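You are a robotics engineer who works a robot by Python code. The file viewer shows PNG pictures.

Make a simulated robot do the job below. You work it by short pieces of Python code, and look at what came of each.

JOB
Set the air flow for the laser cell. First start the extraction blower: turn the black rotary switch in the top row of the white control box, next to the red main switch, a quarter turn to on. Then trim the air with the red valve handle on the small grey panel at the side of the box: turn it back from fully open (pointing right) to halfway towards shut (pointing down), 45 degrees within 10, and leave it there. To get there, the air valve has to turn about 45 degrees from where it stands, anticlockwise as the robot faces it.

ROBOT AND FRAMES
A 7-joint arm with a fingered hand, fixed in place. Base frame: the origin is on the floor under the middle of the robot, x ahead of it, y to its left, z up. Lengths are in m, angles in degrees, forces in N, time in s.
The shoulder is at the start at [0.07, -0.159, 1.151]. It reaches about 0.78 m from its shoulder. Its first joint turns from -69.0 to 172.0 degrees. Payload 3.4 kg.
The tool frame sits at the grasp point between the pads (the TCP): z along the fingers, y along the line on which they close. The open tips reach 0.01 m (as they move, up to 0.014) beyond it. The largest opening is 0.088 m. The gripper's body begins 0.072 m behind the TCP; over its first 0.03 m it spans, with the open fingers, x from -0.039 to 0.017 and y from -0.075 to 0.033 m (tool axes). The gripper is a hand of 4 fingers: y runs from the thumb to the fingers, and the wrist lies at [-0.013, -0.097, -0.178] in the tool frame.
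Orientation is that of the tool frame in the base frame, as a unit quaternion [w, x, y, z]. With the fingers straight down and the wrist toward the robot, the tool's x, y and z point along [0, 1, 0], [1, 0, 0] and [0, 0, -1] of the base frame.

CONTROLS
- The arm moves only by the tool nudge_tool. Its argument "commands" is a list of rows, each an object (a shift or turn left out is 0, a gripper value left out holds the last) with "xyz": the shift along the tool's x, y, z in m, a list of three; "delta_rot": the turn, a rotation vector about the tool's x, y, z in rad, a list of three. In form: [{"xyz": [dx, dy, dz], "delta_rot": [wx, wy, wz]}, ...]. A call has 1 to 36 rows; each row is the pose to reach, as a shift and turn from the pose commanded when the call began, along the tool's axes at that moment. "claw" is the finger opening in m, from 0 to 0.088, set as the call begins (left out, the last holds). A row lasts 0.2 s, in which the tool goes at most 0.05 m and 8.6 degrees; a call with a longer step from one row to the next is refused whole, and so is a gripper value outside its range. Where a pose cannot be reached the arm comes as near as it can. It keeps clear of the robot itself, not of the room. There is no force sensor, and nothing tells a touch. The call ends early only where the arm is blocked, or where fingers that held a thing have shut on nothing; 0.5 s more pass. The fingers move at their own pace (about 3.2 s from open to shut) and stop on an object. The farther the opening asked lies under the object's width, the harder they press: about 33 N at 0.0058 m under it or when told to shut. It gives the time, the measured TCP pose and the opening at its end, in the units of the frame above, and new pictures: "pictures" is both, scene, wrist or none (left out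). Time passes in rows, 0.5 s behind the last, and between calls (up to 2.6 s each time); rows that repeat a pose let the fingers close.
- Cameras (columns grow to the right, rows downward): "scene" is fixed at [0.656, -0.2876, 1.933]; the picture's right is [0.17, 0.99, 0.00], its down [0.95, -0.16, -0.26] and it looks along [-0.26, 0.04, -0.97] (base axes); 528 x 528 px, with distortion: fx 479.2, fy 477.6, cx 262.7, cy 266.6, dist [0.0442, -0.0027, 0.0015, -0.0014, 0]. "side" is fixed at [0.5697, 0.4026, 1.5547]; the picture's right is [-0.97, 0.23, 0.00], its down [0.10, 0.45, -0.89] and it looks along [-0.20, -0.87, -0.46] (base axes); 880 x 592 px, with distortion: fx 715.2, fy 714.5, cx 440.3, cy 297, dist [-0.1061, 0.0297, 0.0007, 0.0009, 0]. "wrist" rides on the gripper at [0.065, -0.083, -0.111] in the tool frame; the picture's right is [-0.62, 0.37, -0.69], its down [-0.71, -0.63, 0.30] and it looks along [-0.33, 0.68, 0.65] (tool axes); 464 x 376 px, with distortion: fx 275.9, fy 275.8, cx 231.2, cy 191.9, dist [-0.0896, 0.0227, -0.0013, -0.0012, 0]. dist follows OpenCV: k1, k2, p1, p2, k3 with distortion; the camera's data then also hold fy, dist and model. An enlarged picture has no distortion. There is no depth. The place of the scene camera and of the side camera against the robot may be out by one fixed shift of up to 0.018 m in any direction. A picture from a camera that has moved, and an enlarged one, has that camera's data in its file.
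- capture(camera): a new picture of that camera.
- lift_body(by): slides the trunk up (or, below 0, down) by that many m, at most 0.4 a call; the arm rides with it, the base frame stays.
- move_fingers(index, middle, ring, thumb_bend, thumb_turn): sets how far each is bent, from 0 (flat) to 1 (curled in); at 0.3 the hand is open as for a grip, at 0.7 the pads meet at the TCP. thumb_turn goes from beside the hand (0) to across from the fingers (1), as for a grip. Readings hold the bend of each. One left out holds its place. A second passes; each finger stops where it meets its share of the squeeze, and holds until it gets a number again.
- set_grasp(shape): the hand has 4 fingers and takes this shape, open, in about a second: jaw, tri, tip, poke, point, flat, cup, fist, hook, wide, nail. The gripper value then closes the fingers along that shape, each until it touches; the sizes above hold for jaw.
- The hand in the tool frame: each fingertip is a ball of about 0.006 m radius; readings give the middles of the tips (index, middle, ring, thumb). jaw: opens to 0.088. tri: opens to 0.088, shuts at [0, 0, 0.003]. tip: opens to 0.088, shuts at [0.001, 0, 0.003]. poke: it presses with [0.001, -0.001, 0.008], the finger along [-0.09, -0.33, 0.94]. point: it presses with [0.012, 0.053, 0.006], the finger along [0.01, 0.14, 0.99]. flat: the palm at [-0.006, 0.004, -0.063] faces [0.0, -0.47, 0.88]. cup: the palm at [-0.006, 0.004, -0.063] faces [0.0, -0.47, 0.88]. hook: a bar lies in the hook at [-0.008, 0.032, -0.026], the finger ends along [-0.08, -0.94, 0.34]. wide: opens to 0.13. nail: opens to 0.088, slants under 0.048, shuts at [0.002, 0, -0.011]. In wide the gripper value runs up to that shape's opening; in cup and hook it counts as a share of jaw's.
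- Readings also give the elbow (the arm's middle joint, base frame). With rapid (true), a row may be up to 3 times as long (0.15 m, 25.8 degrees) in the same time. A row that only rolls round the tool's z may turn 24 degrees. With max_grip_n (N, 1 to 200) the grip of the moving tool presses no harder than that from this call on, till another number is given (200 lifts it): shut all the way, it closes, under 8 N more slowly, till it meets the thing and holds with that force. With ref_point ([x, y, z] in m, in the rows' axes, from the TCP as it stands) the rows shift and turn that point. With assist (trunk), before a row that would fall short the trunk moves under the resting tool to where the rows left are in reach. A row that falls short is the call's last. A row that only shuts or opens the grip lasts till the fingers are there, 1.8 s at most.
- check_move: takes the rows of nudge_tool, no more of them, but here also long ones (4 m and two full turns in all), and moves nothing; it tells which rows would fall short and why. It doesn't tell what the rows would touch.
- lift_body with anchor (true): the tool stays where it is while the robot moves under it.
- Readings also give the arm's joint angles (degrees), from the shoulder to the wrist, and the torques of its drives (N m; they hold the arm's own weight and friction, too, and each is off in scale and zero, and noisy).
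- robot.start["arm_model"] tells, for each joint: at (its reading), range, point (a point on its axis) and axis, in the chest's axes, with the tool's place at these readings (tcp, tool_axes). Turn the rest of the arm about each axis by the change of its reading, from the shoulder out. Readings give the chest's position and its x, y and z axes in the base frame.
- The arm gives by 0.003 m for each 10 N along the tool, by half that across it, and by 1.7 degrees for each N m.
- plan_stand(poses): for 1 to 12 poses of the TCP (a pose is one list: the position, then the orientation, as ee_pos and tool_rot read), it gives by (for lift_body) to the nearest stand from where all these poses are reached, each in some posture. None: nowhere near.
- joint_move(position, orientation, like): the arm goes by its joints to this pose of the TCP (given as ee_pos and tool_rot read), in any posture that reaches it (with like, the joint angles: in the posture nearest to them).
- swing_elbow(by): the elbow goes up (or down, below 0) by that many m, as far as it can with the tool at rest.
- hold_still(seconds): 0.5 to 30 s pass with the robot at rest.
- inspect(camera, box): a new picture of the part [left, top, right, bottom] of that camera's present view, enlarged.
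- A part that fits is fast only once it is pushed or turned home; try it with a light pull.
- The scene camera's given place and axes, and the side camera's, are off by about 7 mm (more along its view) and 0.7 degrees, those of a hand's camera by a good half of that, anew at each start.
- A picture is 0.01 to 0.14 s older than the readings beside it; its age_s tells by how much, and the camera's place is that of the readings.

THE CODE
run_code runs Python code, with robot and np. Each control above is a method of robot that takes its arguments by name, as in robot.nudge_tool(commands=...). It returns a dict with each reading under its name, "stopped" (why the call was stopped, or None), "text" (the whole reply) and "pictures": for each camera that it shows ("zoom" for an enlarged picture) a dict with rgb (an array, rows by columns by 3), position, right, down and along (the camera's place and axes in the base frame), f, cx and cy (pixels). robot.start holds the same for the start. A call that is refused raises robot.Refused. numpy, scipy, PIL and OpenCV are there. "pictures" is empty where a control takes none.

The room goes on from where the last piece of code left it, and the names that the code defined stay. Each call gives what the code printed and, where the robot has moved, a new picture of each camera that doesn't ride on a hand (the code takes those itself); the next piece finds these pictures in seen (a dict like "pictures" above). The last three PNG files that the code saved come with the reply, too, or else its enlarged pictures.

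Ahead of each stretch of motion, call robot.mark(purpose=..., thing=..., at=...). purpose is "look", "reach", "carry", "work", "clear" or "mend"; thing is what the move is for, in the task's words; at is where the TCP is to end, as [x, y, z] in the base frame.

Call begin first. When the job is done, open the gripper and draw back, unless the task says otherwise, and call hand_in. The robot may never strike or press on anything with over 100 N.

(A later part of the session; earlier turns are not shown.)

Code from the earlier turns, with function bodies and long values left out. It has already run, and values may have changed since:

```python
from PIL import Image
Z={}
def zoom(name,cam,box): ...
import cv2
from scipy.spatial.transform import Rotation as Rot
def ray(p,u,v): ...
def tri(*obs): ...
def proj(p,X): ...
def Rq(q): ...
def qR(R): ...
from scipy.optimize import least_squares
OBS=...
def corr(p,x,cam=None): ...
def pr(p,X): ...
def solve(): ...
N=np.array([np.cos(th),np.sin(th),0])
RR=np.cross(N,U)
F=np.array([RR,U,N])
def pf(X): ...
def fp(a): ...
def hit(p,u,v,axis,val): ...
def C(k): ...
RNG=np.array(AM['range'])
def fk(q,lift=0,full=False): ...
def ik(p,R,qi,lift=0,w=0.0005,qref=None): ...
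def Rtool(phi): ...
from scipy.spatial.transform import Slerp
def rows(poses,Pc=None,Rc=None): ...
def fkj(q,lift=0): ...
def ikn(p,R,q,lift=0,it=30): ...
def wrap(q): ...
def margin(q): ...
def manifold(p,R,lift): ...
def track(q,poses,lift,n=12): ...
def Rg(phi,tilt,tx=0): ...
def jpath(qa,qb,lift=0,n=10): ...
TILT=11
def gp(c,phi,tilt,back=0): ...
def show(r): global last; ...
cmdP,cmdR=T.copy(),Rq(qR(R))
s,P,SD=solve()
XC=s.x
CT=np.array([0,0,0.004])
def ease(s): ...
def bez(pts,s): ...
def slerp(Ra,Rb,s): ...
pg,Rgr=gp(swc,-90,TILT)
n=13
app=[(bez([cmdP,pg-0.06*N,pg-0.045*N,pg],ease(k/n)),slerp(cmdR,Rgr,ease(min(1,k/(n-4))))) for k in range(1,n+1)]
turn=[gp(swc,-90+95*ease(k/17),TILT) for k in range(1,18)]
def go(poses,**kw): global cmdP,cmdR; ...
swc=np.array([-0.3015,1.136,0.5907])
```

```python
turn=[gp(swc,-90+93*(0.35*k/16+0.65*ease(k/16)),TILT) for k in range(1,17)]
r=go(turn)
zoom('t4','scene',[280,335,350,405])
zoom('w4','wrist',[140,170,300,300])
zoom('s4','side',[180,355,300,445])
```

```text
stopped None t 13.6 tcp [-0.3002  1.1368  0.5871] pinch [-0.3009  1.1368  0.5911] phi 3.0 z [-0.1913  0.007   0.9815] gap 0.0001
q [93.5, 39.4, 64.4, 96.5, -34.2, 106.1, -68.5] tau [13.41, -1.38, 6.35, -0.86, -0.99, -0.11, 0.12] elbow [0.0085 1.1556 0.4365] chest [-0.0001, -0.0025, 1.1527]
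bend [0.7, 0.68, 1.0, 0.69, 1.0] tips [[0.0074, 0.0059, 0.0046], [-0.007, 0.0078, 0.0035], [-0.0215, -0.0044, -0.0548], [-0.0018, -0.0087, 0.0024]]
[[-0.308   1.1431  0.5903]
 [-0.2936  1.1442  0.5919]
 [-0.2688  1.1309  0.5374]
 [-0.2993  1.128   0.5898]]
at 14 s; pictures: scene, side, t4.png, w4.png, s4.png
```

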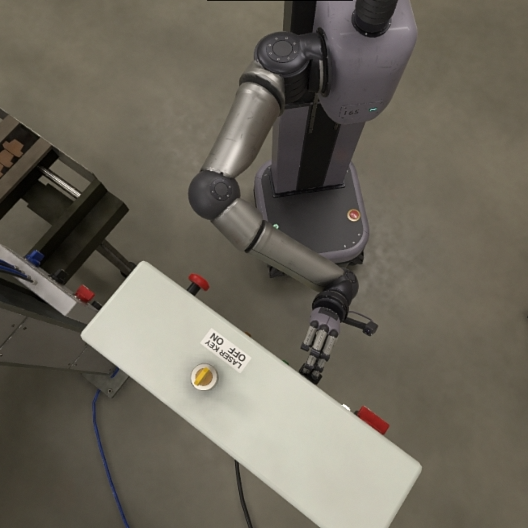

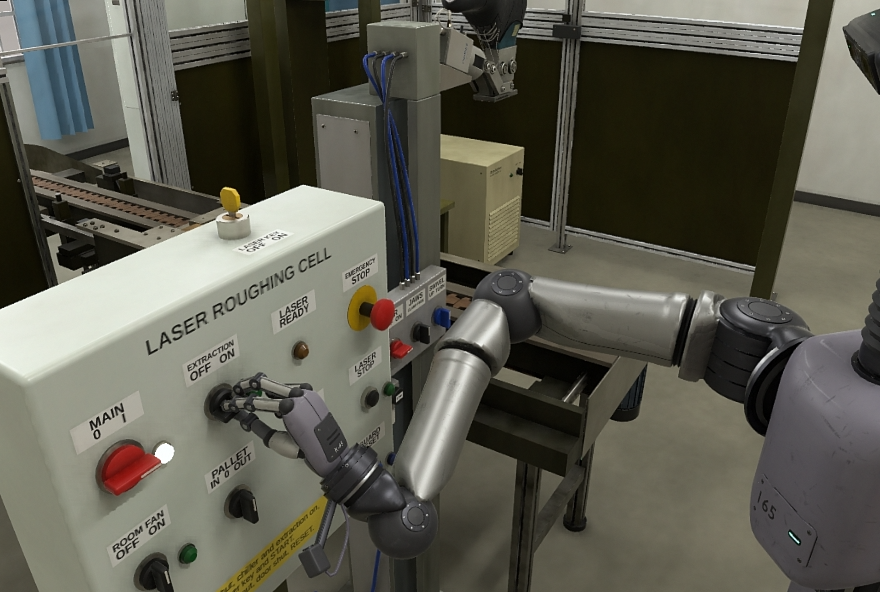

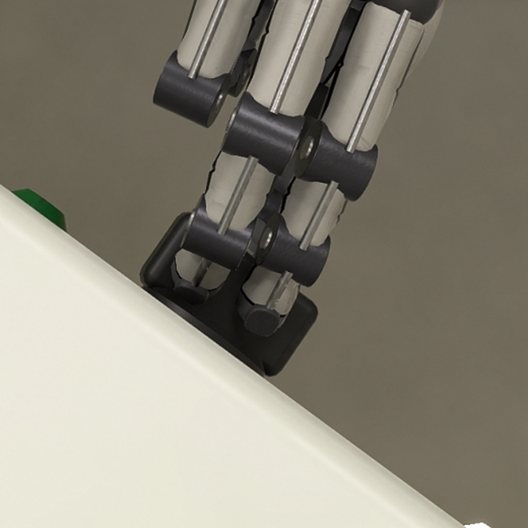

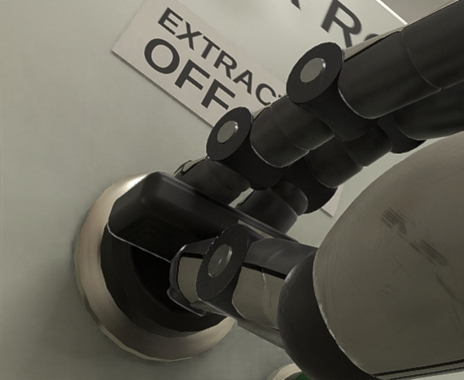

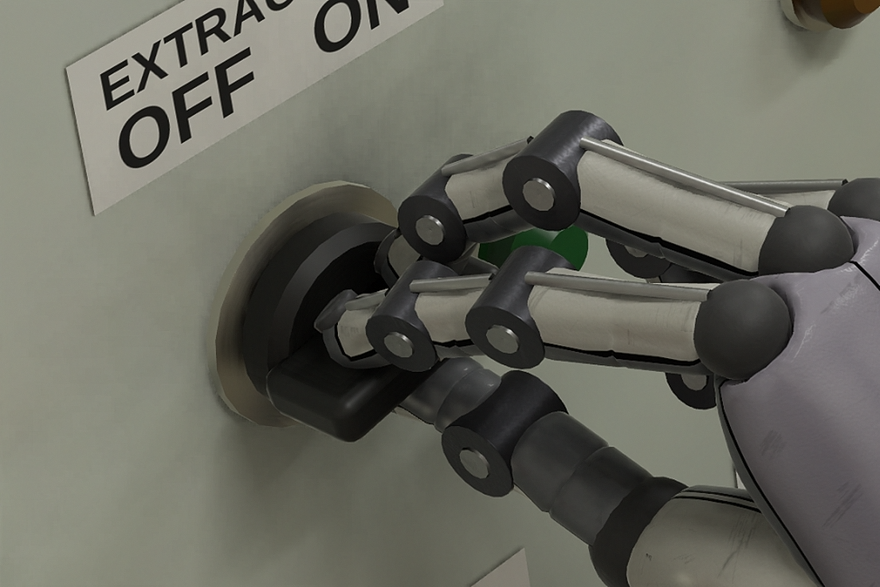

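```python
def overlay(key,c,nf,angs,name,L=0.019,T=0.004,H=0.018,sc=2):
    p=C(key);im=cv2.resize(np.ascontiguousarray(Z[key]['rgb']),None,fx=sc,fy=sc,interpolation=cv2.INTER_CUBIC)
    im=(255*(im/255.)**0.6).astype(np.uint8)
    for a,col in zip(angs,[(255,255,0),(0,255,255),(255,0,255)]):
        d=np.array([np.sin(np.radians(a)),np.cos(np.radians(a))]);e=np.array([d[1],-d[0]])
        for nn in (nf,nf+H):
            pts=[proj(p,fp(np.r_[np.array(c[:2])+i*L*d+j*T*e,nn])) for i,j in[(1,1),(1,-1),(-1,-1),(-1,1)]]
            cv2.polylines(im,[np.round(((np.array(pts)+.5)*sc-.5)*16).astype(np.int32)],True,col,1,cv2.LINE_AA,4)
    Image.fromarray(im).save(name)
overlay('w3',swc,0.582,[0],'o3.png')
overlay('w4',swc,0.582,[80,90],'o4.png')
overlay('s4',swc,0.582,[80,90],'o5.png',sc=1)
```

```text
at 14 s; pictures: o3.png, o4.png, o5.png
```

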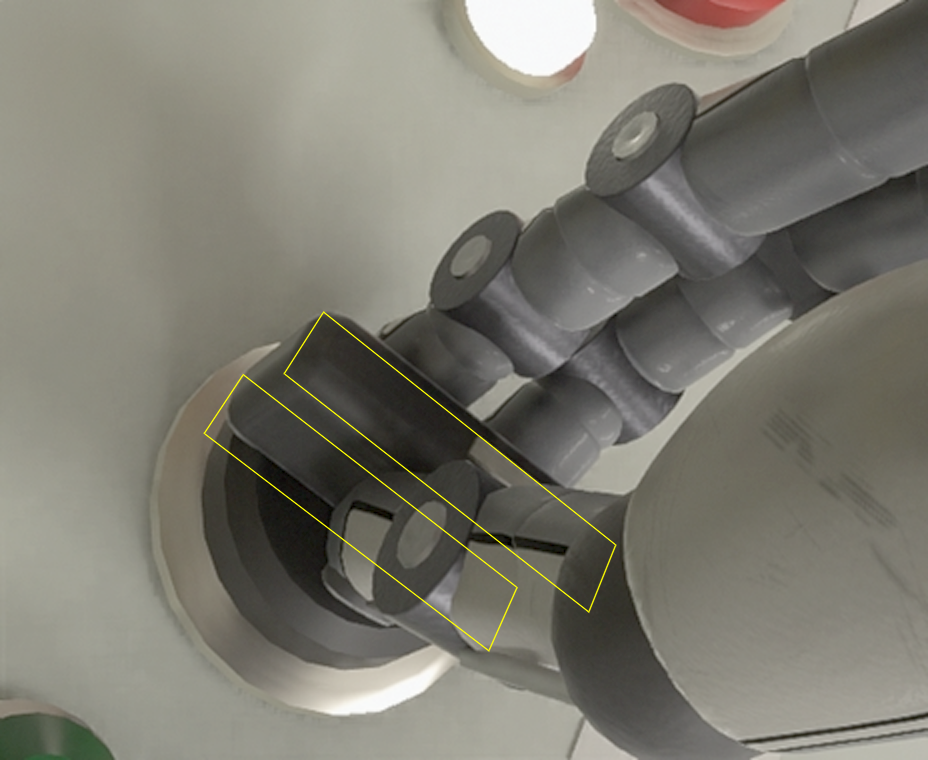

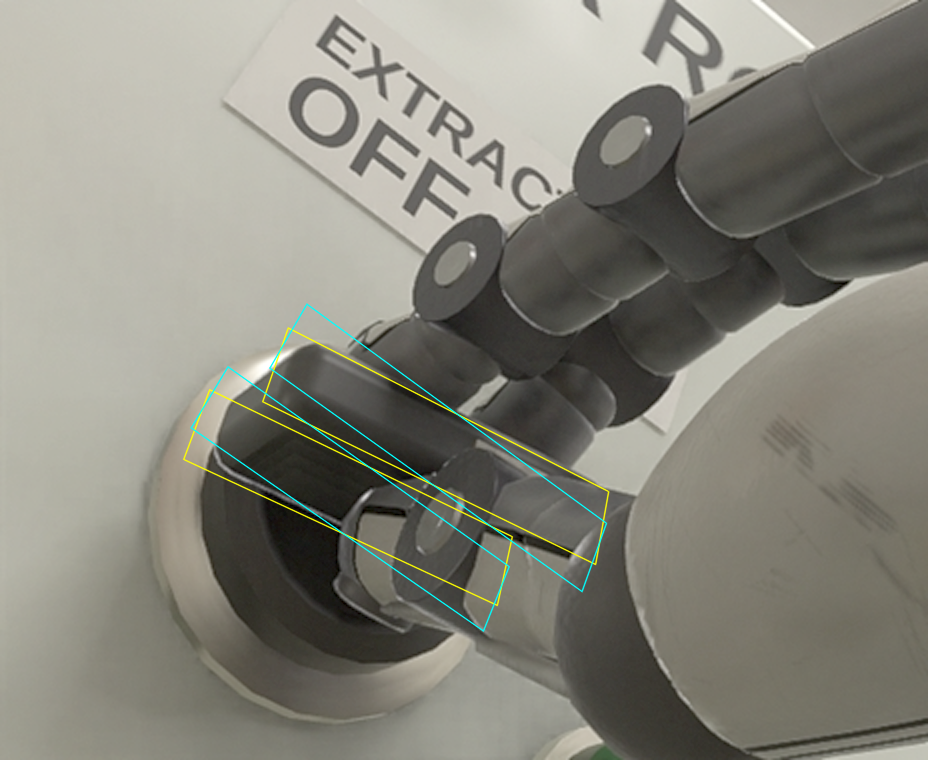

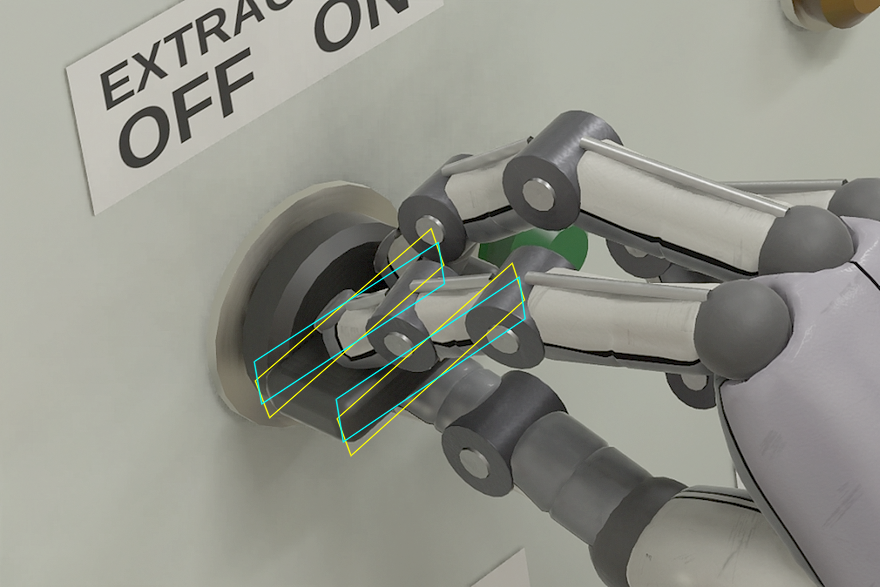

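```python
more=[gp(swc,a,TILT) for a in (6,10,13,15)]
c=robot.check_move(commands=rows(more))['text'];print(c)
if c.startswith('every'):
    r=go(more)
    zoom('w5','wrist',[140,170,300,300])
    zoom('s5','side',[180,355,300,445])
    overlay('w5',swc,0.582,[80,90],'o4.png')
    Image.fromarray(robot.capture(camera='wrist')['pictures']['wrist']['rgb']).resize((928,752)).save('w1.png')
```

```text
every row is in reach
fingertips at the last pose, as now bent (base frame): [[0.634, -0.2, 1.143], [0.624, -0.212, 1.142], [0.571, -0.189, 1.124], [0.629, -0.205, 1.128]]
stopped None t 15.0 tcp [-0.3003  1.1367  0.5871] pinch [-0.301   1.1369  0.5911] phi 14.8 z [-0.1826  0.0472  0.9821] gap 0.0001
q [89.7, 35.5, 68.1, 90.6, -34.5, 111.9, -59.9] tau [13.84, -1.42, 6.02, -0.66, -0.88, -0.21, 0.21] elbow [-0.0072  1.1413  0.4318] chest [-0.0004, -0.0025, 1.1527]
bend [0.7, 0.68, 1.0, 0.68, 1.0] tips [[0.008, 0.0042, 0.0028], [-0.0077, 0.0076, 0.003], [-0.0215, -0.0044, -0.0548], [-0.0018, -0.0087, 0.0024]]
[[-0.3073  1.1429  0.5884]
 [-0.2916  1.1423  0.5915]
 [-0.271   1.1245  0.5374]
 [-0.3013  1.1279  0.5898]]
at 15 s; pictures: scene, side, s5.png, o4.png, w1.png
```

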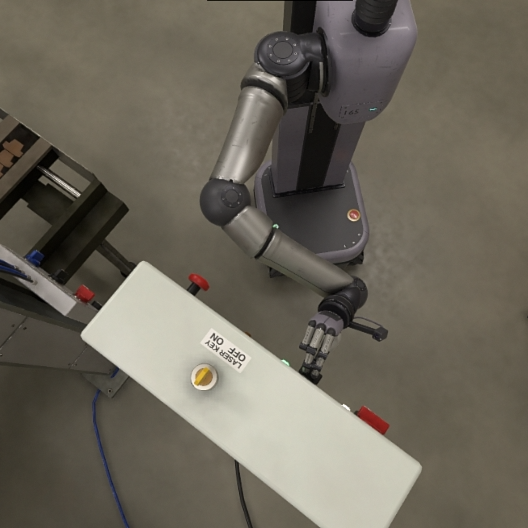

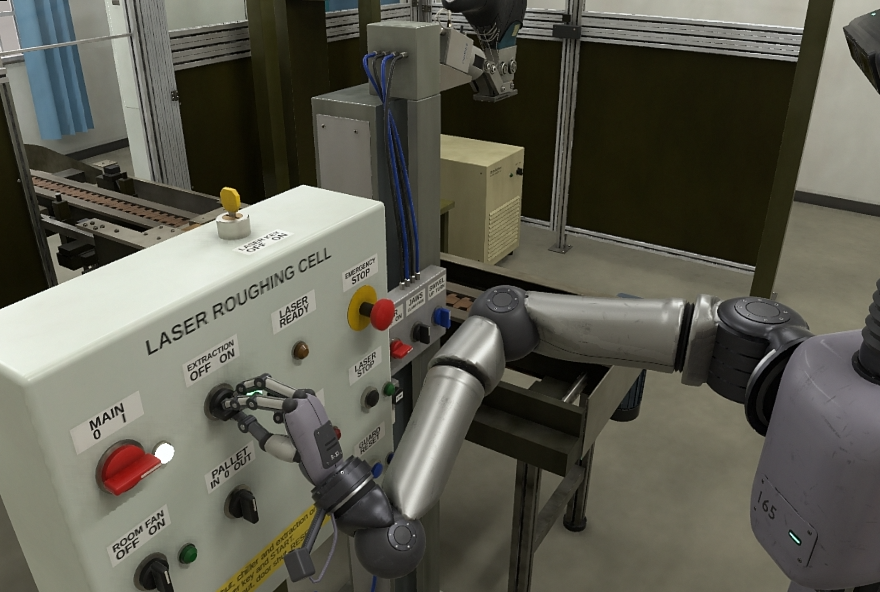

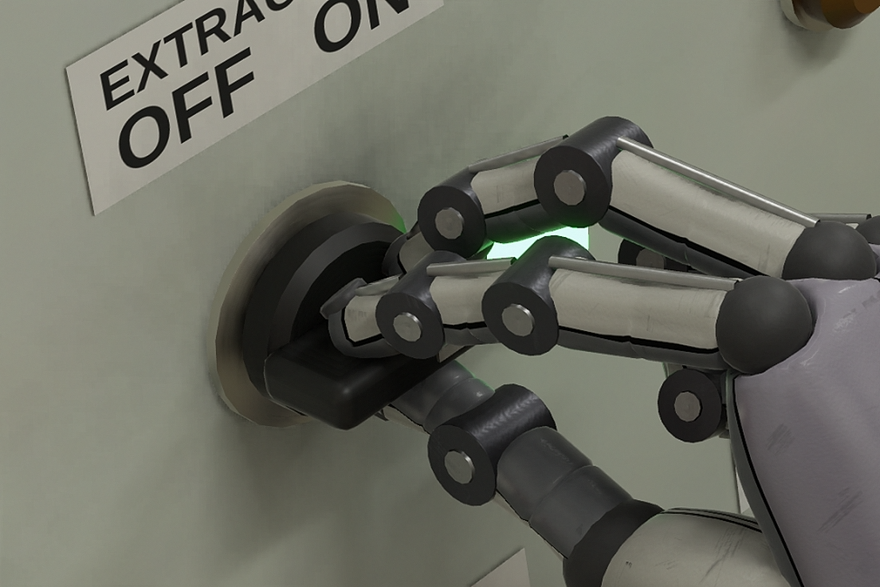

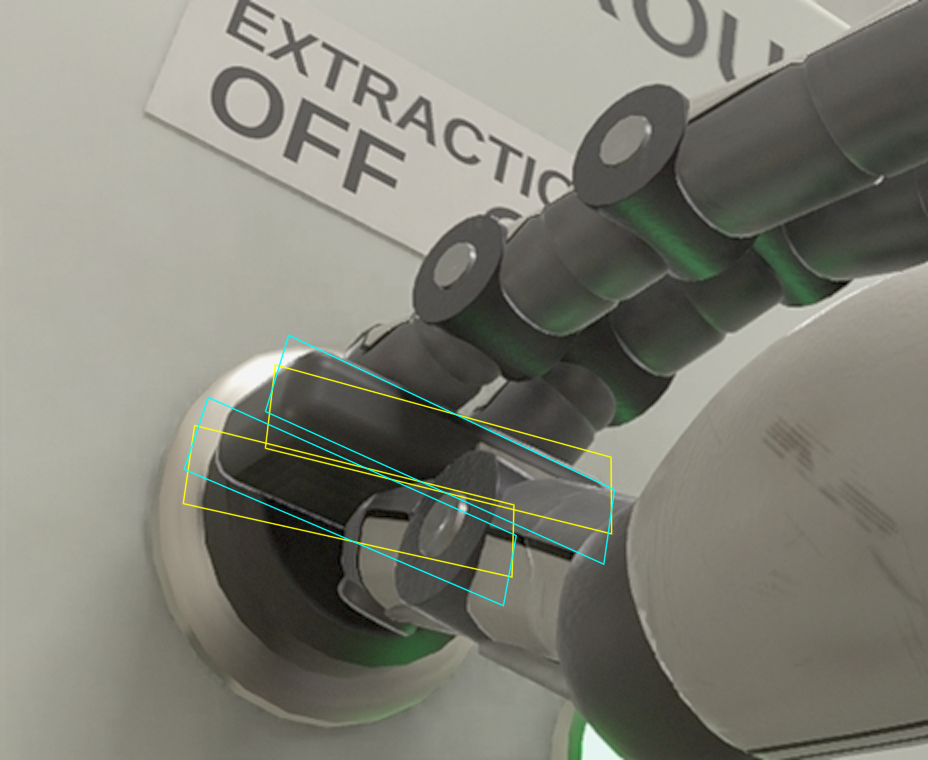

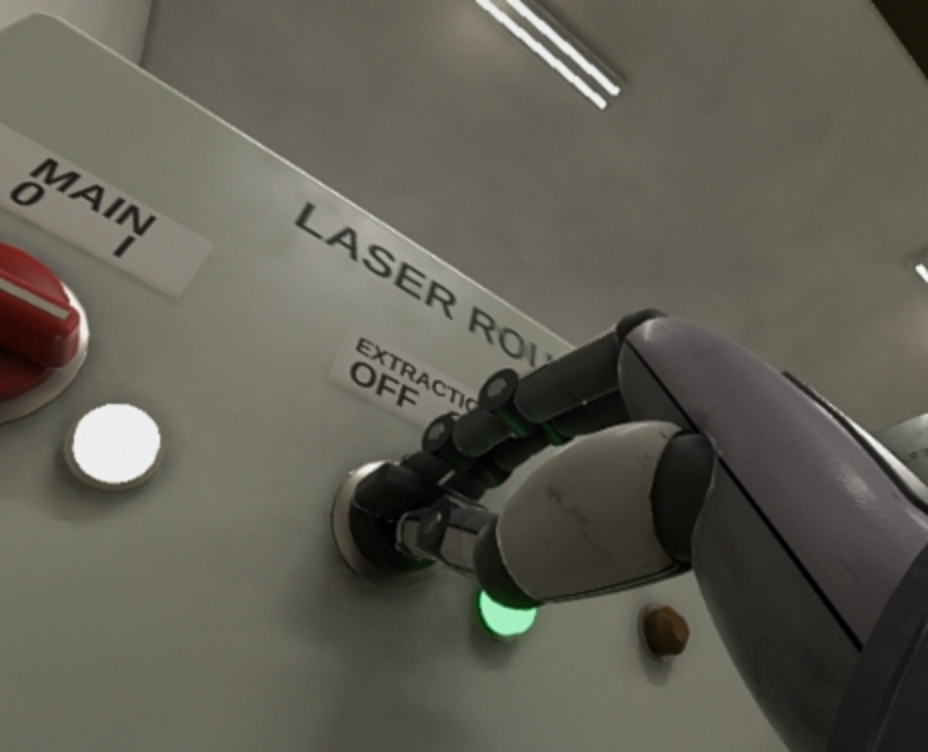

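```python
vac=np.array([0.1730,0.9190,0.7165])
def transit(tx_mid,ph_mid,tilt_mid,vt,vtx,n=22,back=0.06):
    pe,Re=gpv(0,vt,vtx,back)
    p1,R1=gp(swc,6,TILT+3,0.03)
    out=[]
    for k in range(1,n+1):
        s_=k/n;u=1-(1-s_)**1.6
        u=0.5*u+0.5*ease(s_)
        p=bez([p1,p1-0.07*N+0.03*RR,fp([0.02,1.0,0.46]),pe-0.14*N,pe],u)
        b=np.sin(np.pi*u)
        R=Rg(6*(1-u)+ph_mid*b,(TILT+3)*(1-u)+vt*u+tilt_mid*b,vtx*u+tx_mid*b)
        out.append((p,R))
    return out
def gpv(phi,vt,vtx,back=0):
    R=Rg(phi,vt,vtx);return fp(vac)-back*N-R@CT,R
rel=[gp(swc,15,TILT),gp(swc,14,TILT),gp(swc,12,TILT,0.002),gp(swc,10,TILT+1,0.008),gp(swc,8,TILT+2,0.018),gp(swc,6,TILT+3,0.03)]
qn=np.array(last['joint angles'])
print(pf(Rg(0,0,20)[:,2]))
for args in [(0,0,0,0,0),(30,0,0,0,0),(30,-15,0,0,8),(35,0,0,0,8)]:
    tr=transit(*args);vt,vtx=args[3:]
    poses=rel+tr+[gpv(0,vt,vtx),gpv(-30,vt,vtx),gpv(-62,vt,vtx),gpv(-55,vt,vtx,.1)]
    print(args,robot.check_move(commands=rows(poses))['text'].split('\n')[0])
    o=track(qn,poses,0,n=2)
    for i in (5,10,15,20,27,28,30,31): print('    ',i+1,np.round(pf(poses[i][0]),3),np.round(o[i][0]),np.round(pf(o[i][2]),2))
```

```text
[ 0.     -0.342   0.9397]
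(0, 0, 0, 0, 0) would fall short: row 17, 18, 19, 20, 21, 22, 23, 24, 25, 26, 27, 28, 29 (row 17: joint 3, 6 at its end (1 is at the shoulder); short by 0.033 m and 1.0 degrees; another posture of the arm reaches the last pose; with assist the robot looks for a place from which the rows are in reach)
     6 [-0.301  1.136  0.557] [ 94.  39.  64. 101. -36. 110. -68.] [0.01 1.15 0.44]
     11 [-0.206  1.1    0.507] [ 93.  50.  56. 123. -45. 125. -74.] [0.06 1.14 0.44]
     16 [-0.007  1.009  0.5  ] [ 86.  80.  32. 130. -70. 128. -59.] [0.21 1.12 0.4 ]
     21 [0.137 0.937 0.561] [ 79.  87.  25. 105. -58. 125. -25.] [0.25 1.12 0.37]
     28 [0.173 0.919 0.652] [ 73.  78.  28.  82. -39. 116.  -8.] [0.21 1.1  0.4 ]
     29 [0.173 0.919 0.712] [ 69.  70.  32.  66. -30. 107.  -2.] [0.18 1.09 0.41]
     31 [0.173 0.919 0.712] [110.  81.  -9.  70. -69.  88. -49.] [0.22 1.14 0.39]
     32 [0.173 0.919 0.612] [130.  77. -40.  93. -65. 109. -55.] [0.22 1.16 0.39]
(30, 0, 0, 0, 0) would fall short: row 13, 14, 15, 16, 17, 18, 19, 20, 21 (row 13: joint 4, 6 at its end (1 is at the shoulder); short by 0.015 m and 1.0 degrees; another posture of the arm reaches the last pose; with assist the robot looks for a place from which the rows are in reach)
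     6 [-0.301  1.136  0.557] [ 94.  39.  64. 101. -36. 110. -68.] [0.01 1.15 0.44]
     11 [-0.206  1.1    0.507] [ 95.  56.  66. 133. -24. 117. -76.] [0.09 1.15 0.44]
     16 [-0.007  1.009  0.5  ] [ 85. 105.  50. 151. -47.  95. -66.] [0.29 1.14 0.32]
     21 [0.137 0.937 0.561] [ 81. 110.  37. 120. -66.  94. -34.] [0.31 1.14 0.29]
     28 [0.173 0.919 0.652] [ 77.  76.  23.  82. -36. 117.  -7.] [0.2  1.11 0.4 ]
     29 [0.173 0.919 0.712] [ 71.  69.  27.  66. -27. 107.  -0.] [0.17 1.09 0.41]
     31 [0.173 0.919 0.712] [103.  72. -14.  70. -56.  96. -45.] [0.19 1.14 0.41]
     32 [0.173 0.919 0.612] [118.  73. -34.  93. -59. 113. -53.] [0.2  1.16 0.4 ]
(30, -15, 0, 0, 8) would fall short: row 13, 14, 15, 16, 17, 18, 19, 20, 21, 22, 23 (row 13: joint 4, 6 at its end (1 is at the shoulder); short by 0.027 m and 3.0 degrees; another posture of the arm reaches the last pose; with assist the robot looks for a place from which the rows are in reach)
     6 [-0.301  1.136  0.557] [ 94.  39.  64. 101. -36. 110. -68.] [0.01 1.15 0.44]
     11 [-0.206  1.1    0.507] [ 99.  58.  66. 135. -18. 113. -85.] [0.1  1.16 0.44]
     16 [-0.007  1.009  0.5  ] [ 90. 108.  51. 154. -37.  90. -86.] [0.3  1.13 0.31]
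     21 [0.137 0.938 0.561] [ 85. 121.  40. 125. -68.  77. -47.] [0.33 1.14 0.25]
     28 [0.173 0.92  0.653] [123. 100.  -1.  90. -62.  95. -23.] [0.27 1.1  0.34]
     29 [0.173 0.92  0.713] [150. 107. -13.  76. -69.  80. -21.] [0.26 1.06 0.34]
     31 [0.173 0.919 0.713] [130.  78. -27.  80. -61.  84. -55.] [0.22 1.16 0.39]
     32 [0.173 0.919 0.613] [135.  73. -45. 101. -57. 106. -57.] [0.21 1.18 0.4 ]
(35, 0, 0, 0, 8) would fall short: row 13, 14, 15, 16, 17, 18, 19, 20, 21, 22, 23 (row 13: joint 4, 6 at its end (1 is at the shoulder); short by 0.029 m and 3.0 degrees; another posture of the arm reaches the last pose; with assist the robot looks for a place from which the rows are in reach)
     6 [-0.301  1.136  0.557] [ 94.  39.  64. 101. -36. 110. -68.] [0.01 1.15 0.44]
     11 [-0.206  1.1    0.507] [ 95.  58.  70. 135. -17. 115. -76.] [0.1  1.16 0.44]
     16 [-0.007  1.009  0.5  ] [ 85. 111.  58. 155. -32.  87. -71.] [0.31 1.14 0.3 ]
     21 [0.137 0.938 0.561] [ 81. 120.  43. 126. -63.  78. -39.] [0.33 1.15 0.25]
     28 [0.173 0.92  0.653] [ 96.  86.  13.  90. -46. 106. -15.] [0.24 1.12 0.38]
     29 [0.173 0.92  0.713] [ 87.  75.  17.  76. -33. 100.  -5.] [0.2  1.12 0.41]
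     31 [0.173 0.919 0.713] [116.  70. -24.  80. -51.  91. -50.] [0.19 1.16 0.41]
     32 [0.173 0.919 0.613] [126.  70. -40. 101. -52. 110. -54.] [0.2  1.18 0.41]
at 15 s; pictures: scene, side
```

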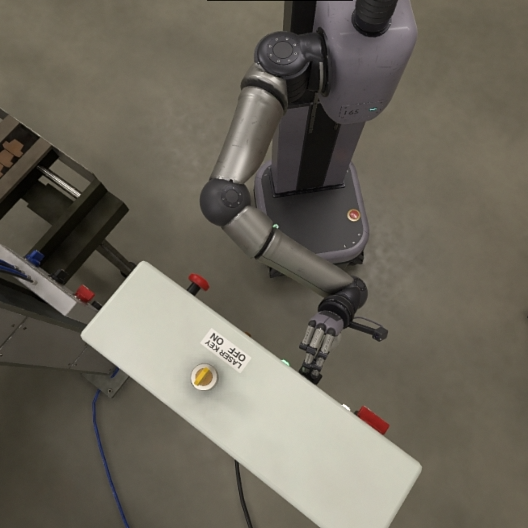

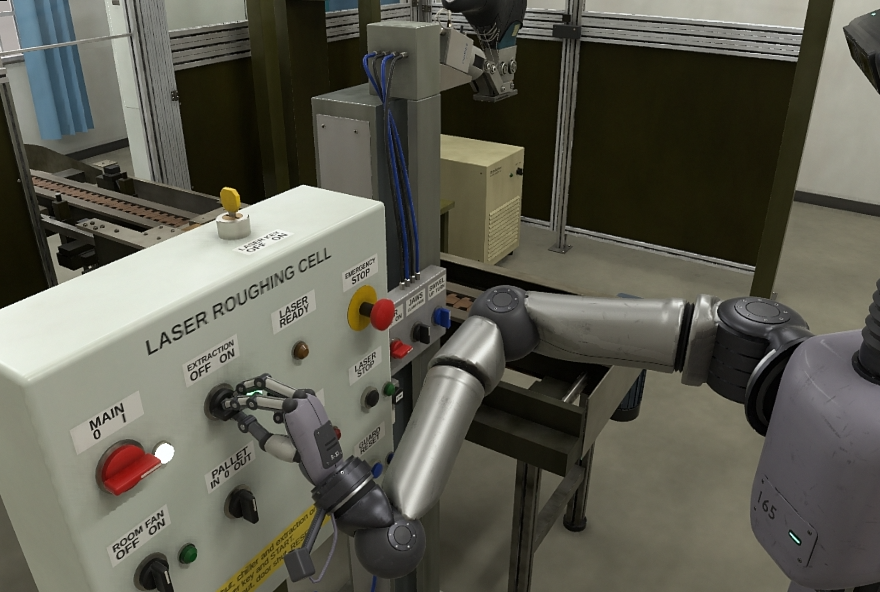

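```python
HP2=np.array([[0.006,0.022,0.004],[-0.009,0.022,0.004],[0,-0.022,0.004],[0,0.045,-0.03],[0.065,-0.083,-0.111],[-0.013,-0.097,-0.178],[-0.01,-0.03,-0.09]])
HRAD=np.array([.008,.008,.008,.02,.03,.05,.045])
BOXES=[(np.array([-0.48,0.82,0.592]),np.array([0.0,1.265,0.75])),      # box with its buttons
       (np.array([-0.083,1.114,0.562]),np.array([-0.04,1.158,0.61])),  # e-stop
       (np.array([-0.46,0.98,0.575]),np.array([-0.28,1.16,0.61])),     # rotary switches
       (np.array([0.13,0.6,0.705]),np.array([0.36,1.0,0.85])),         # valve panel
       (np.array([0.34,0.0,0.45]),np.array([0.9,0.78,1.5]))]           # conveyor
def clear(T,R):
    h=(F@(T[:,None]+R@HP2.T)).T;out=[]
    for lo,hi in BOXES:
        d=np.maximum(lo-h,h-hi);out.append(np.linalg.norm(np.maximum(d,0),axis=1)+np.minimum(d.max(1),0)-HRAD)
    return np.array(out)
def optpath(qs,pe,Re,qe0,nk=14,cl=0.035,mg=9):
    def unpack(x): return np.vstack([qs,x.reshape(-1,7)])
    def f(x):
        Q=unpack(x);r=[];Ts=[];Rs=[]
        for k,q in enumerate(Q):
            T,R,_,_=fkj(q);Ts.append(T);Rs.append(R.ravel())
            c=min(cl,0.012+0.012*k)
            r+=list(np.maximum(0,c-clear(T,R)).ravel()*1500)
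            m=min(mg,4+k)
            r+=list(np.maximum(0,m-np.minimum(q-RNG[:,0],RNG[:,1]-q))*3)
        Ts=np.array(Ts);Rs=np.array(Rs)
        r+=list((T-pe)*5000)+list(cv2.Rodrigues(R@Re.T)[0].ravel()*1000)
        r+=list(np.diff(Q,axis=0).ravel()*0.35)+list(np.diff(Q,2,axis=0).ravel()*0.7)
        r+=list(np.diff(Ts,axis=0).ravel()*150)+list(np.diff(Ts,2,axis=0).ravel()*250)+list(np.diff(Rs,axis=0).ravel()*15)
        return np.array(r)
    x0=np.array([qs+(qe0-qs)*k/nk for k in range(1,nk+1)]);x0[:,3]+=35*np.sin(np.pi*np.arange(1,nk+1)/nk)
    s_=least_squares(f,x0.ravel(),max_nfev=40)
    return unpack(s_.x),s_.cost
VT,VTX=0,7
qs=track(qn,rel,0,n=2)[-1][0]
pe,Re=gpv(0,VT,VTX,0.055)
Q,cost=optpath(qs,pe,Re,np.array([70,90,40,85,-60,100,-20.]))
print(cost)
for q in Q:
    T,R,_,pts=fkj(q);print(np.round(q),np.round(pf(T),3),np.round(pf(R[:,2]),2),np.round(pf(R[:,1]),2),'cl %.3f'%clear(T,R).min(),np.round(pf(pts[3]),2))
poses=rel+[fkj(q)[:2] for q in Q[1:]]+[gpv(0,VT,VTX),gpv(-30,VT,VTX),gpv(-65,VT,VTX),gpv(-55,VT,VTX,.1)]
print(robot.check_move(commands=rows(poses))['text'])
```

```text
502.10557678404155
[ 94.  39.  64. 101. -36. 110. -68.] [-0.301  1.136  0.557] [-0.24  0.03  0.97] [0.1  0.99 0.  ] cl 0.004 [0.01 1.15 0.44]
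[ 91.  47.  63. 111. -42. 110. -66.] [-0.268  1.115  0.542] [-0.31  0.01  0.95] [0.1  0.99 0.02] cl 0.023 [0.05 1.14 0.44]
[ 88.  54.  62. 118. -48. 109. -64.] [-0.235  1.094  0.535] [-0.36 -0.01  0.93] [0.1  0.99 0.05] cl 0.041 [0.08 1.13 0.44]
[ 86.  61.  60. 122. -52. 108. -62.] [-0.2    1.075  0.532] [-0.38 -0.03  0.92] [0.09 0.99 0.07] cl 0.044 [0.12 1.12 0.44]
[ 83.  68.  58. 125. -57. 107. -59.] [-0.166  1.057  0.531] [-0.39 -0.05  0.92] [0.08 0.99 0.09] cl 0.044 [0.15 1.12 0.43]
[ 80.  74.  56. 127. -61. 106. -56.] [-0.13   1.039  0.531] [-0.38 -0.07  0.92] [0.07 0.99 0.11] cl 0.044 [0.18 1.12 0.41]
[ 77.  80.  55. 128. -64. 106. -52.] [-0.095  1.021  0.531] [-0.37 -0.09  0.92] [0.07 0.99 0.13] cl 0.044 [0.21 1.12 0.4 ]
[ 74.  85.  53. 128. -67. 106. -48.] [-0.059  1.005  0.532] [-0.35 -0.11  0.93] [0.06 0.99 0.14] cl 0.042 [0.23 1.12 0.39]
[ 72.  89.  51. 127. -68. 106. -44.] [-0.024  0.989  0.536] [-0.32 -0.13  0.94] [0.05 0.99 0.15] cl 0.039 [0.24 1.12 0.37]
[ 70.  92.  50. 124. -68. 106. -40.] [0.011 0.974 0.544] [-0.28 -0.14  0.95] [0.04 0.99 0.16] cl 0.035 [0.26 1.13 0.36]
[ 68.  93.  50. 119. -67. 106. -35.] [0.044 0.96  0.562] [-0.23 -0.15  0.96] [0.03 0.99 0.16] cl 0.037 [0.26 1.13 0.36]
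[ 67.  93.  49. 113. -64. 106. -30.] [0.077 0.948 0.584] [-0.18 -0.15  0.97] [0.03 0.99 0.15] cl 0.063 [0.26 1.13 0.36]
[ 66.  92.  49. 105. -59. 106. -25.] [0.109 0.937 0.609] [-0.12 -0.14  0.98] [0.02 0.99 0.14] cl 0.081 [0.26 1.13 0.36]
[ 65.  90.  49.  97. -55. 105. -21.] [0.141 0.928 0.633] [-0.06 -0.13  0.99] [0.01 0.99 0.13] cl 0.056 [0.25 1.12 0.37]
[ 63.  87.  48.  88. -49. 104. -16.] [0.173 0.92  0.657] [ 0.   -0.12  0.99] [-0.    0.99  0.12] cl 0.033 [0.24 1.12 0.37]
every row is in reach
fingertips at the last pose, as now bent (base frame): [[0.318, -0.553, 0.915], [0.314, -0.558, 0.93], [0.264, -0.524, 0.938], [0.305, -0.562, 0.916]]
at 15 s; pictures: scene, side
```

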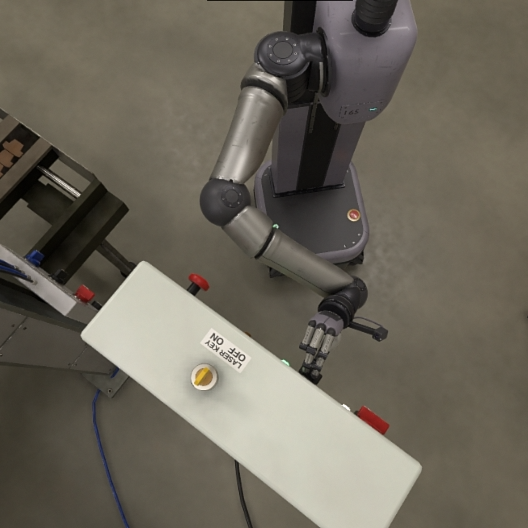

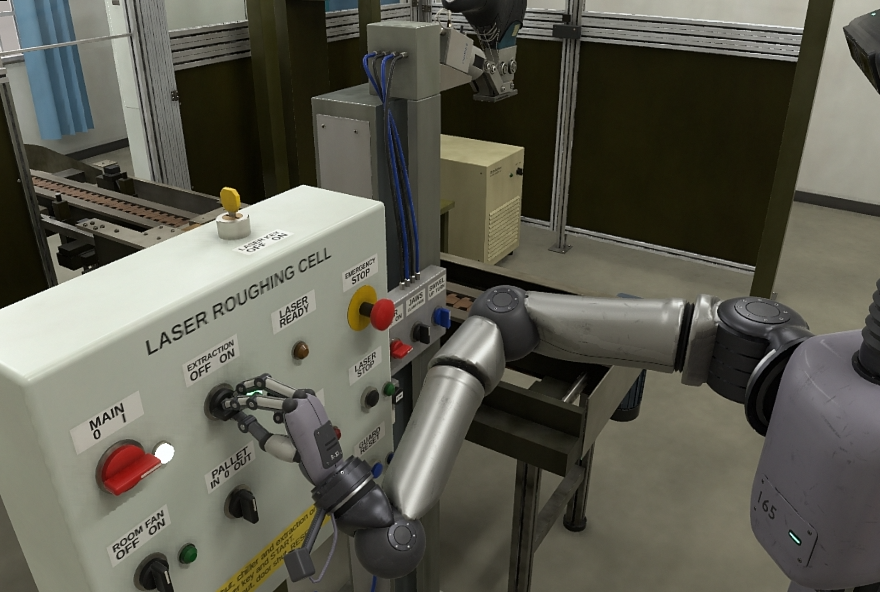

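```python
from scipy.interpolate import CubicSpline
cs=CubicSpline(np.linspace(0,1,len(Q)),Q)
n=20
tr=[]
for k in range(1,n+1):
    T,R=fkj(cs(0.2*k/n+0.8*ease(k/n)))[:2];tr.append((T,Rq(qR(R))))
c=robot.check_move(commands=rows(rel+tr))['text'];print(c)
assert c.startswith('every')
robot.mark(purpose='clear',thing='black rotary extraction switch',at=[float(v) for v in rel[-1][0]])
r=go(rel,claw=0.03)
if r['stopped'] is None and r['finger_gap']>0.02:
    robot.mark(purpose='reach',thing='red air valve handle',at=[float(v) for v in gpv(0,VT,VTX)[0]])
    r=go(tr)
L2=last
w=robot.capture(camera='wrist')['pictures']['wrist']
zoom('s6','side',[180,355,300,445])
Image.fromarray(w['rgb']).resize((928,752)).save('w1.png')
print(proj(corr(w,XC,'wrist'),P['vMid']))
```

```text
every row is in reach
fingertips at the last pose, as now bent (base frame): [[0.349, -0.585, 0.923], [0.338, -0.596, 0.927], [0.287, -0.564, 0.922], [0.34, -0.59, 0.911]]
stopped None t 17.8 tcp [-0.3002  1.1366  0.5569] pinch [-0.3011  1.1367  0.5608] phi 5.9 z [-0.2374  0.0226  0.9711] gap 0.0305
q [93.7, 38.9, 63.6, 101.4, -35.6, 110.6, -67.6] tau [12.46, -0.77, 5.13, -0.08, -0.43, 0.26, -0.02] elbow [0.0079 1.1534 0.4382] chest [-0.0001, -0.002, 1.1527]
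bend [0.57, 0.56, 0.95, 0.56, 1.0] tips [[0.0082, 0.0215, 0.003], [-0.0069, 0.0211, 0.0034], [-0.0212, -0.0062, -0.0475], [0.0, -0.0225, 0.0023]]
[[-0.3066  1.1589  0.5579]
 [-0.2921  1.157   0.5619]
 [-0.2691  1.1272  0.5159]
 [-0.303   1.1143  0.5591]]
stopped None t 22.8 tcp [0.1713 0.9196 0.6575] pinch [0.1712 0.9191 0.6614] phi 0.3 z [-0.0027 -0.1219  0.9925] gap 0.0305
q [79.9, 86.7, 30.7, 89.2, -48.0, 105.4, -15.4] tau [2.92, 1.71, 2.56, -0.78, -0.16, 0.58, 0.01] elbow [0.2385 1.1189 0.3724] chest [-0.0006, -0.0025, 1.1499]
bend [0.57, 0.56, 0.95, 0.56, 1.0] tips [[0.0082, 0.0215, 0.003], [-0.0069, 0.0211, 0.0034], [-0.0212, -0.0062, -0.0475], [0.0, -0.0225, 0.0023]]
[[0.1631 0.9406 0.663 ]
 [0.1782 0.9401 0.6634]
 [0.1926 0.9191 0.6096]
 [0.1712 0.897  0.657 ]]
[172.5463 261.858 ]
at 23 s; pictures: scene, side, s6.png, w1.png
```

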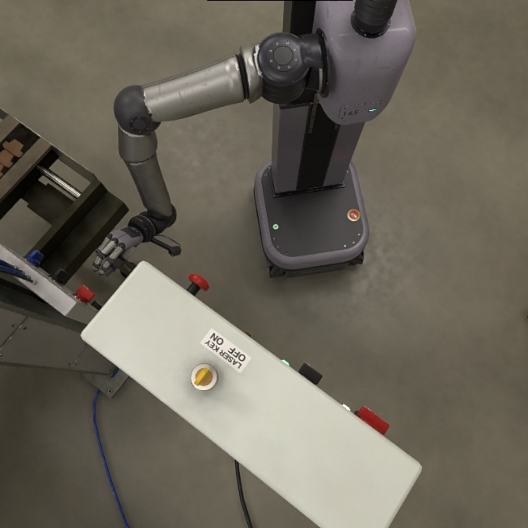

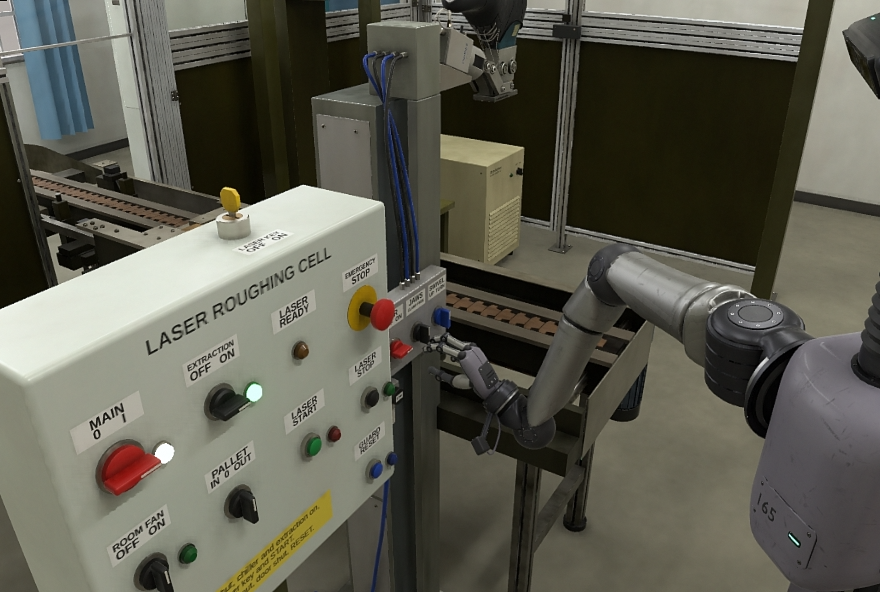

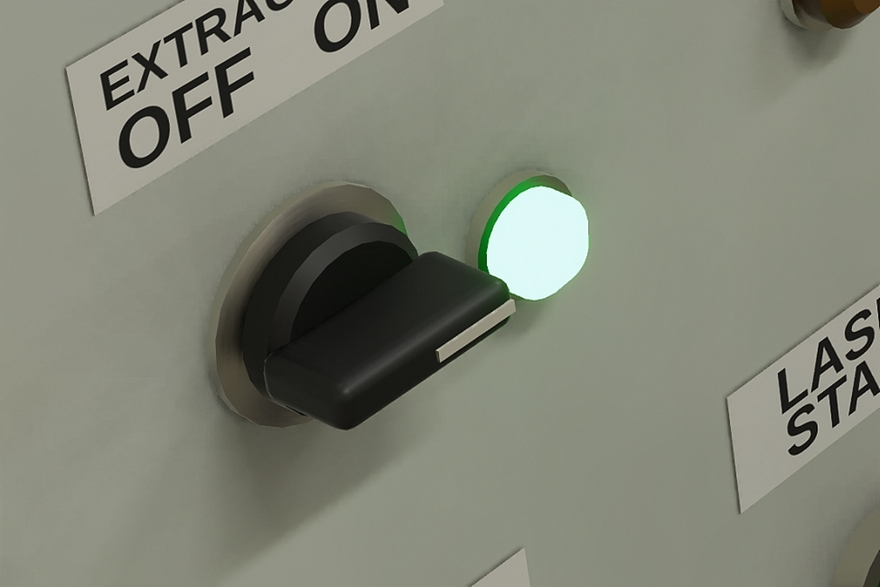

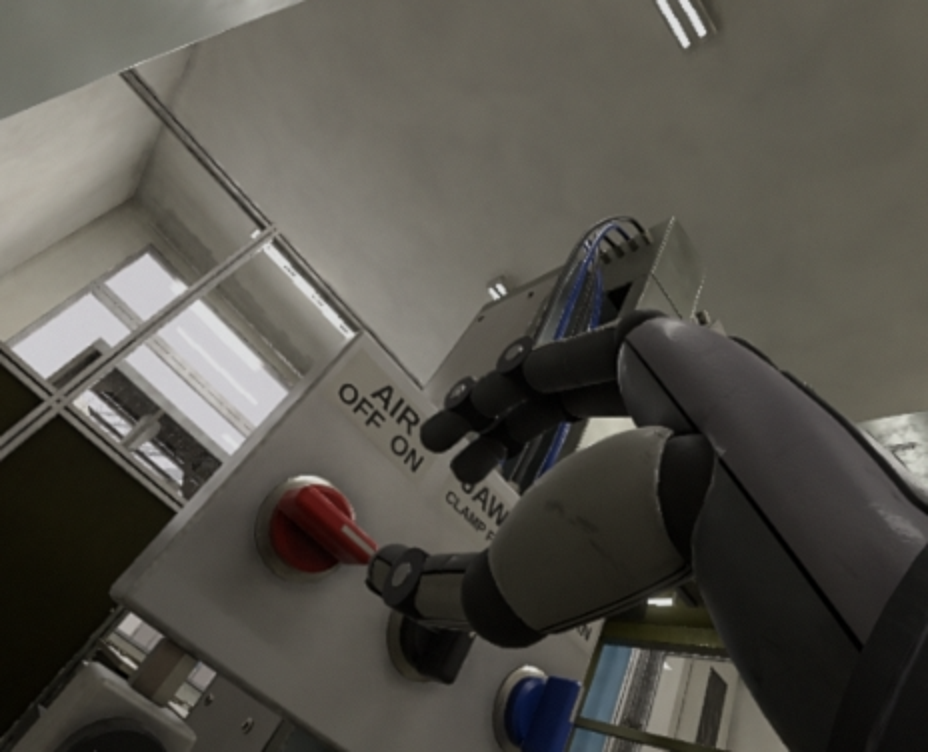

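```python
a=hit(C('s6'),440,356,2,0.581);b=hit(C('s6'),514,306,2,0.581);print(a,b,np.degrees(np.arctan2(*(b-a)[:2])))
zoom('w6','wrist',[120,205,245,305])
zoom('t6','scene',[65,235,140,310])
tips2=[np.array(L2['ee_pos'])+Rq(L2['tool_rot'])@np.array(t) for t in L2['fingertips']]
for t in tips2: print(proj(C('w6'),t),proj(C('t6'),t))
print(proj(C('w6'),P['vMid']),proj(C('w6'),P['vEnd']))
overlay('w6',vac,0.708,[90],'o4.png')
```

```text
[-0.3008  1.1363  0.581 ] [-0.2851  1.1363  0.581 ] 89.87857348848354
[355.1799  55.4643] [265.5362 270.3368]
[408.9846 117.2941] [227.8254 243.1699]
[678.5646 270.4287] [329.2197 100.1381]
[267.5054 313.2501] [303.2005 274.1077]
[199.0885 211.1383] [254.737  267.0092]
at 23 s; pictures: w6.png, t6.png, o4.png
```

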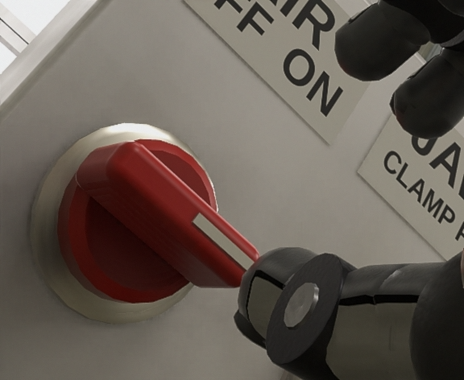

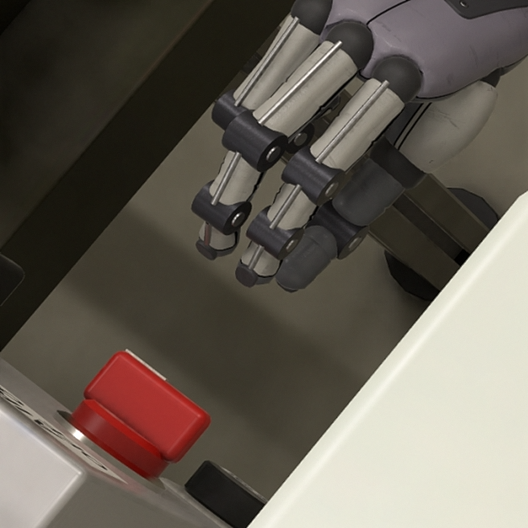

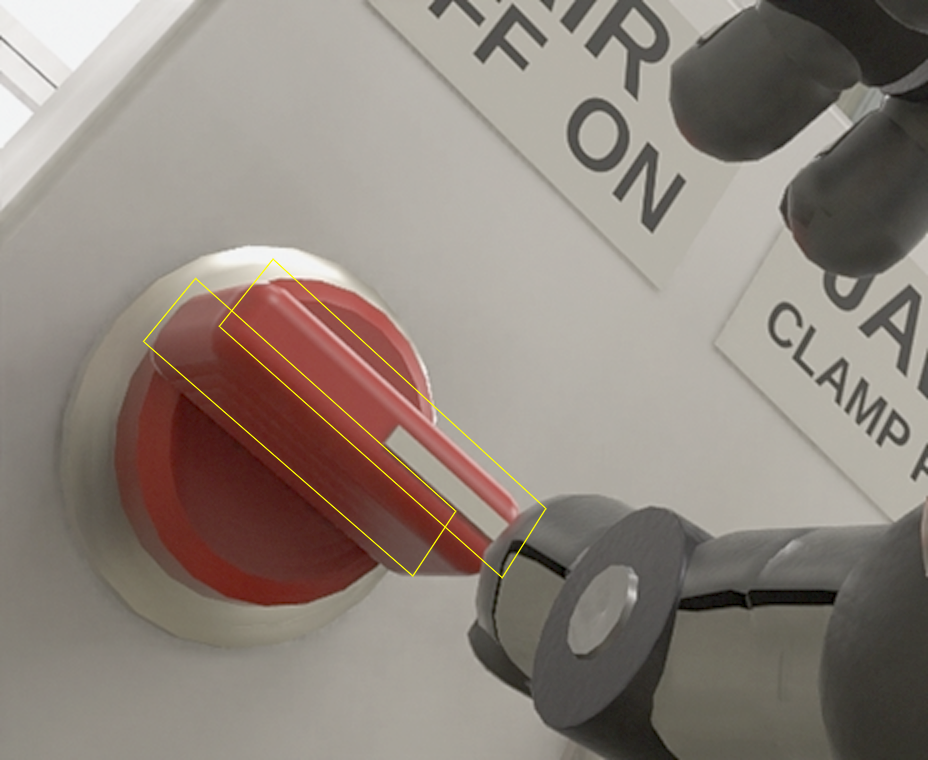

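```python
for k in Z: Z[k]['cam']={'s':'side','t':'scene','w':'wrist'}[k[0]]
OBS['vMid'].append(('w6',196,217))
OBS['airBR']=[('w6',329,145),('s_v',377,262)];OBS['jawBL']=[('w6',357,173),('s_v',395,247)]
s,P,SD=solve();XC=s.x;print(s.cost)
for n in ['vMid','vEnd','airBR','jawBL','swBot','bTop','uTop']: print(n,pf(P[n]),SD[n])
vm=pf(P['vMid']);vac=np.array([vm[0]-0.0007,vm[1],vm[2]+0.0098]);print(vac)
assert np.linalg.norm(vac-[0.173,0.919,0.7165])<0.004
pg,Rgr=gpv(0,VT,VTX);n=6
app=[(cmdP+(pg-cmdP)*ease(k/n),slerp(cmdR,Rgr,k/n)) for k in range(1,n+1)]
c=robot.check_move(commands=rows(app+[gpv(-30,VT,VTX),gpv(-65,VT,VTX),gpv(-55,VT,VTX,.1)]))['text'];print(c)
assert c.startswith('every')
r=go(app)
zoom('w7','wrist',[130,170,300,310])
zoom('t7','scene',[60,255,125,320])
zoom('s7','side',[375,320,445,380])
```

```text
28.70677253426882
vMid [0.1739 0.9181 0.7073] [0.0005 0.0013 0.0006]
vEnd [0.1905 0.9175 0.7078] [0.0006 0.0014 0.0008]
airBR [0.2021 0.9627 0.7348] [0.0005 0.0013 0.0008]
jawBL [0.2132 0.963  0.7353] [0.0005 0.0013 0.0008]
swBot [-0.3017  1.1366  0.5812] [0.0005 0.0004 0.0003]
bTop [0.2437 0.9343 0.7083] [0.0014 0.0028 0.0025]
uTop [0.3131 0.9354 0.708 ] [0.0015 0.003  0.0025]
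[0.1732 0.9181 0.7171]
every row is in reach
fingertips at the last pose, as now bent (base frame): [[0.329, -0.545, 0.924], [0.323, -0.551, 0.936], [0.268, -0.531, 0.935], [0.297, -0.569, 0.906]]
stopped None t 24.4 tcp [0.1728 0.9177 0.7131] pinch [0.1728 0.9172 0.7171] phi 0.2 z [-0.0021 -0.1206  0.9927] gap 0.0305
q [77.0, 78.1, 31.3, 75.1, -39.0, 99.3, -7.9] tau [4.04, 2.2, 2.38, -1.99, 0.02, 0.52, 0.07] elbow [0.2047 1.1084 0.4017] chest [-0.0003, -0.0026, 1.1499]
bend [0.57, 0.56, 0.95, 0.56, 1.0] tips [[0.0082, 0.0215, 0.003], [-0.0069, 0.0211, 0.0034], [-0.0212, -0.0062, -0.0475], [0.0, -0.0225, 0.0023]]
[[0.1646 0.9387 0.7187]
 [0.1797 0.9382 0.719 ]
 [0.194  0.9172 0.6653]
 [0.1727 0.8951 0.7127]]
at 24 s; pictures: scene, side, w7.png, t7.png, s7.png
```

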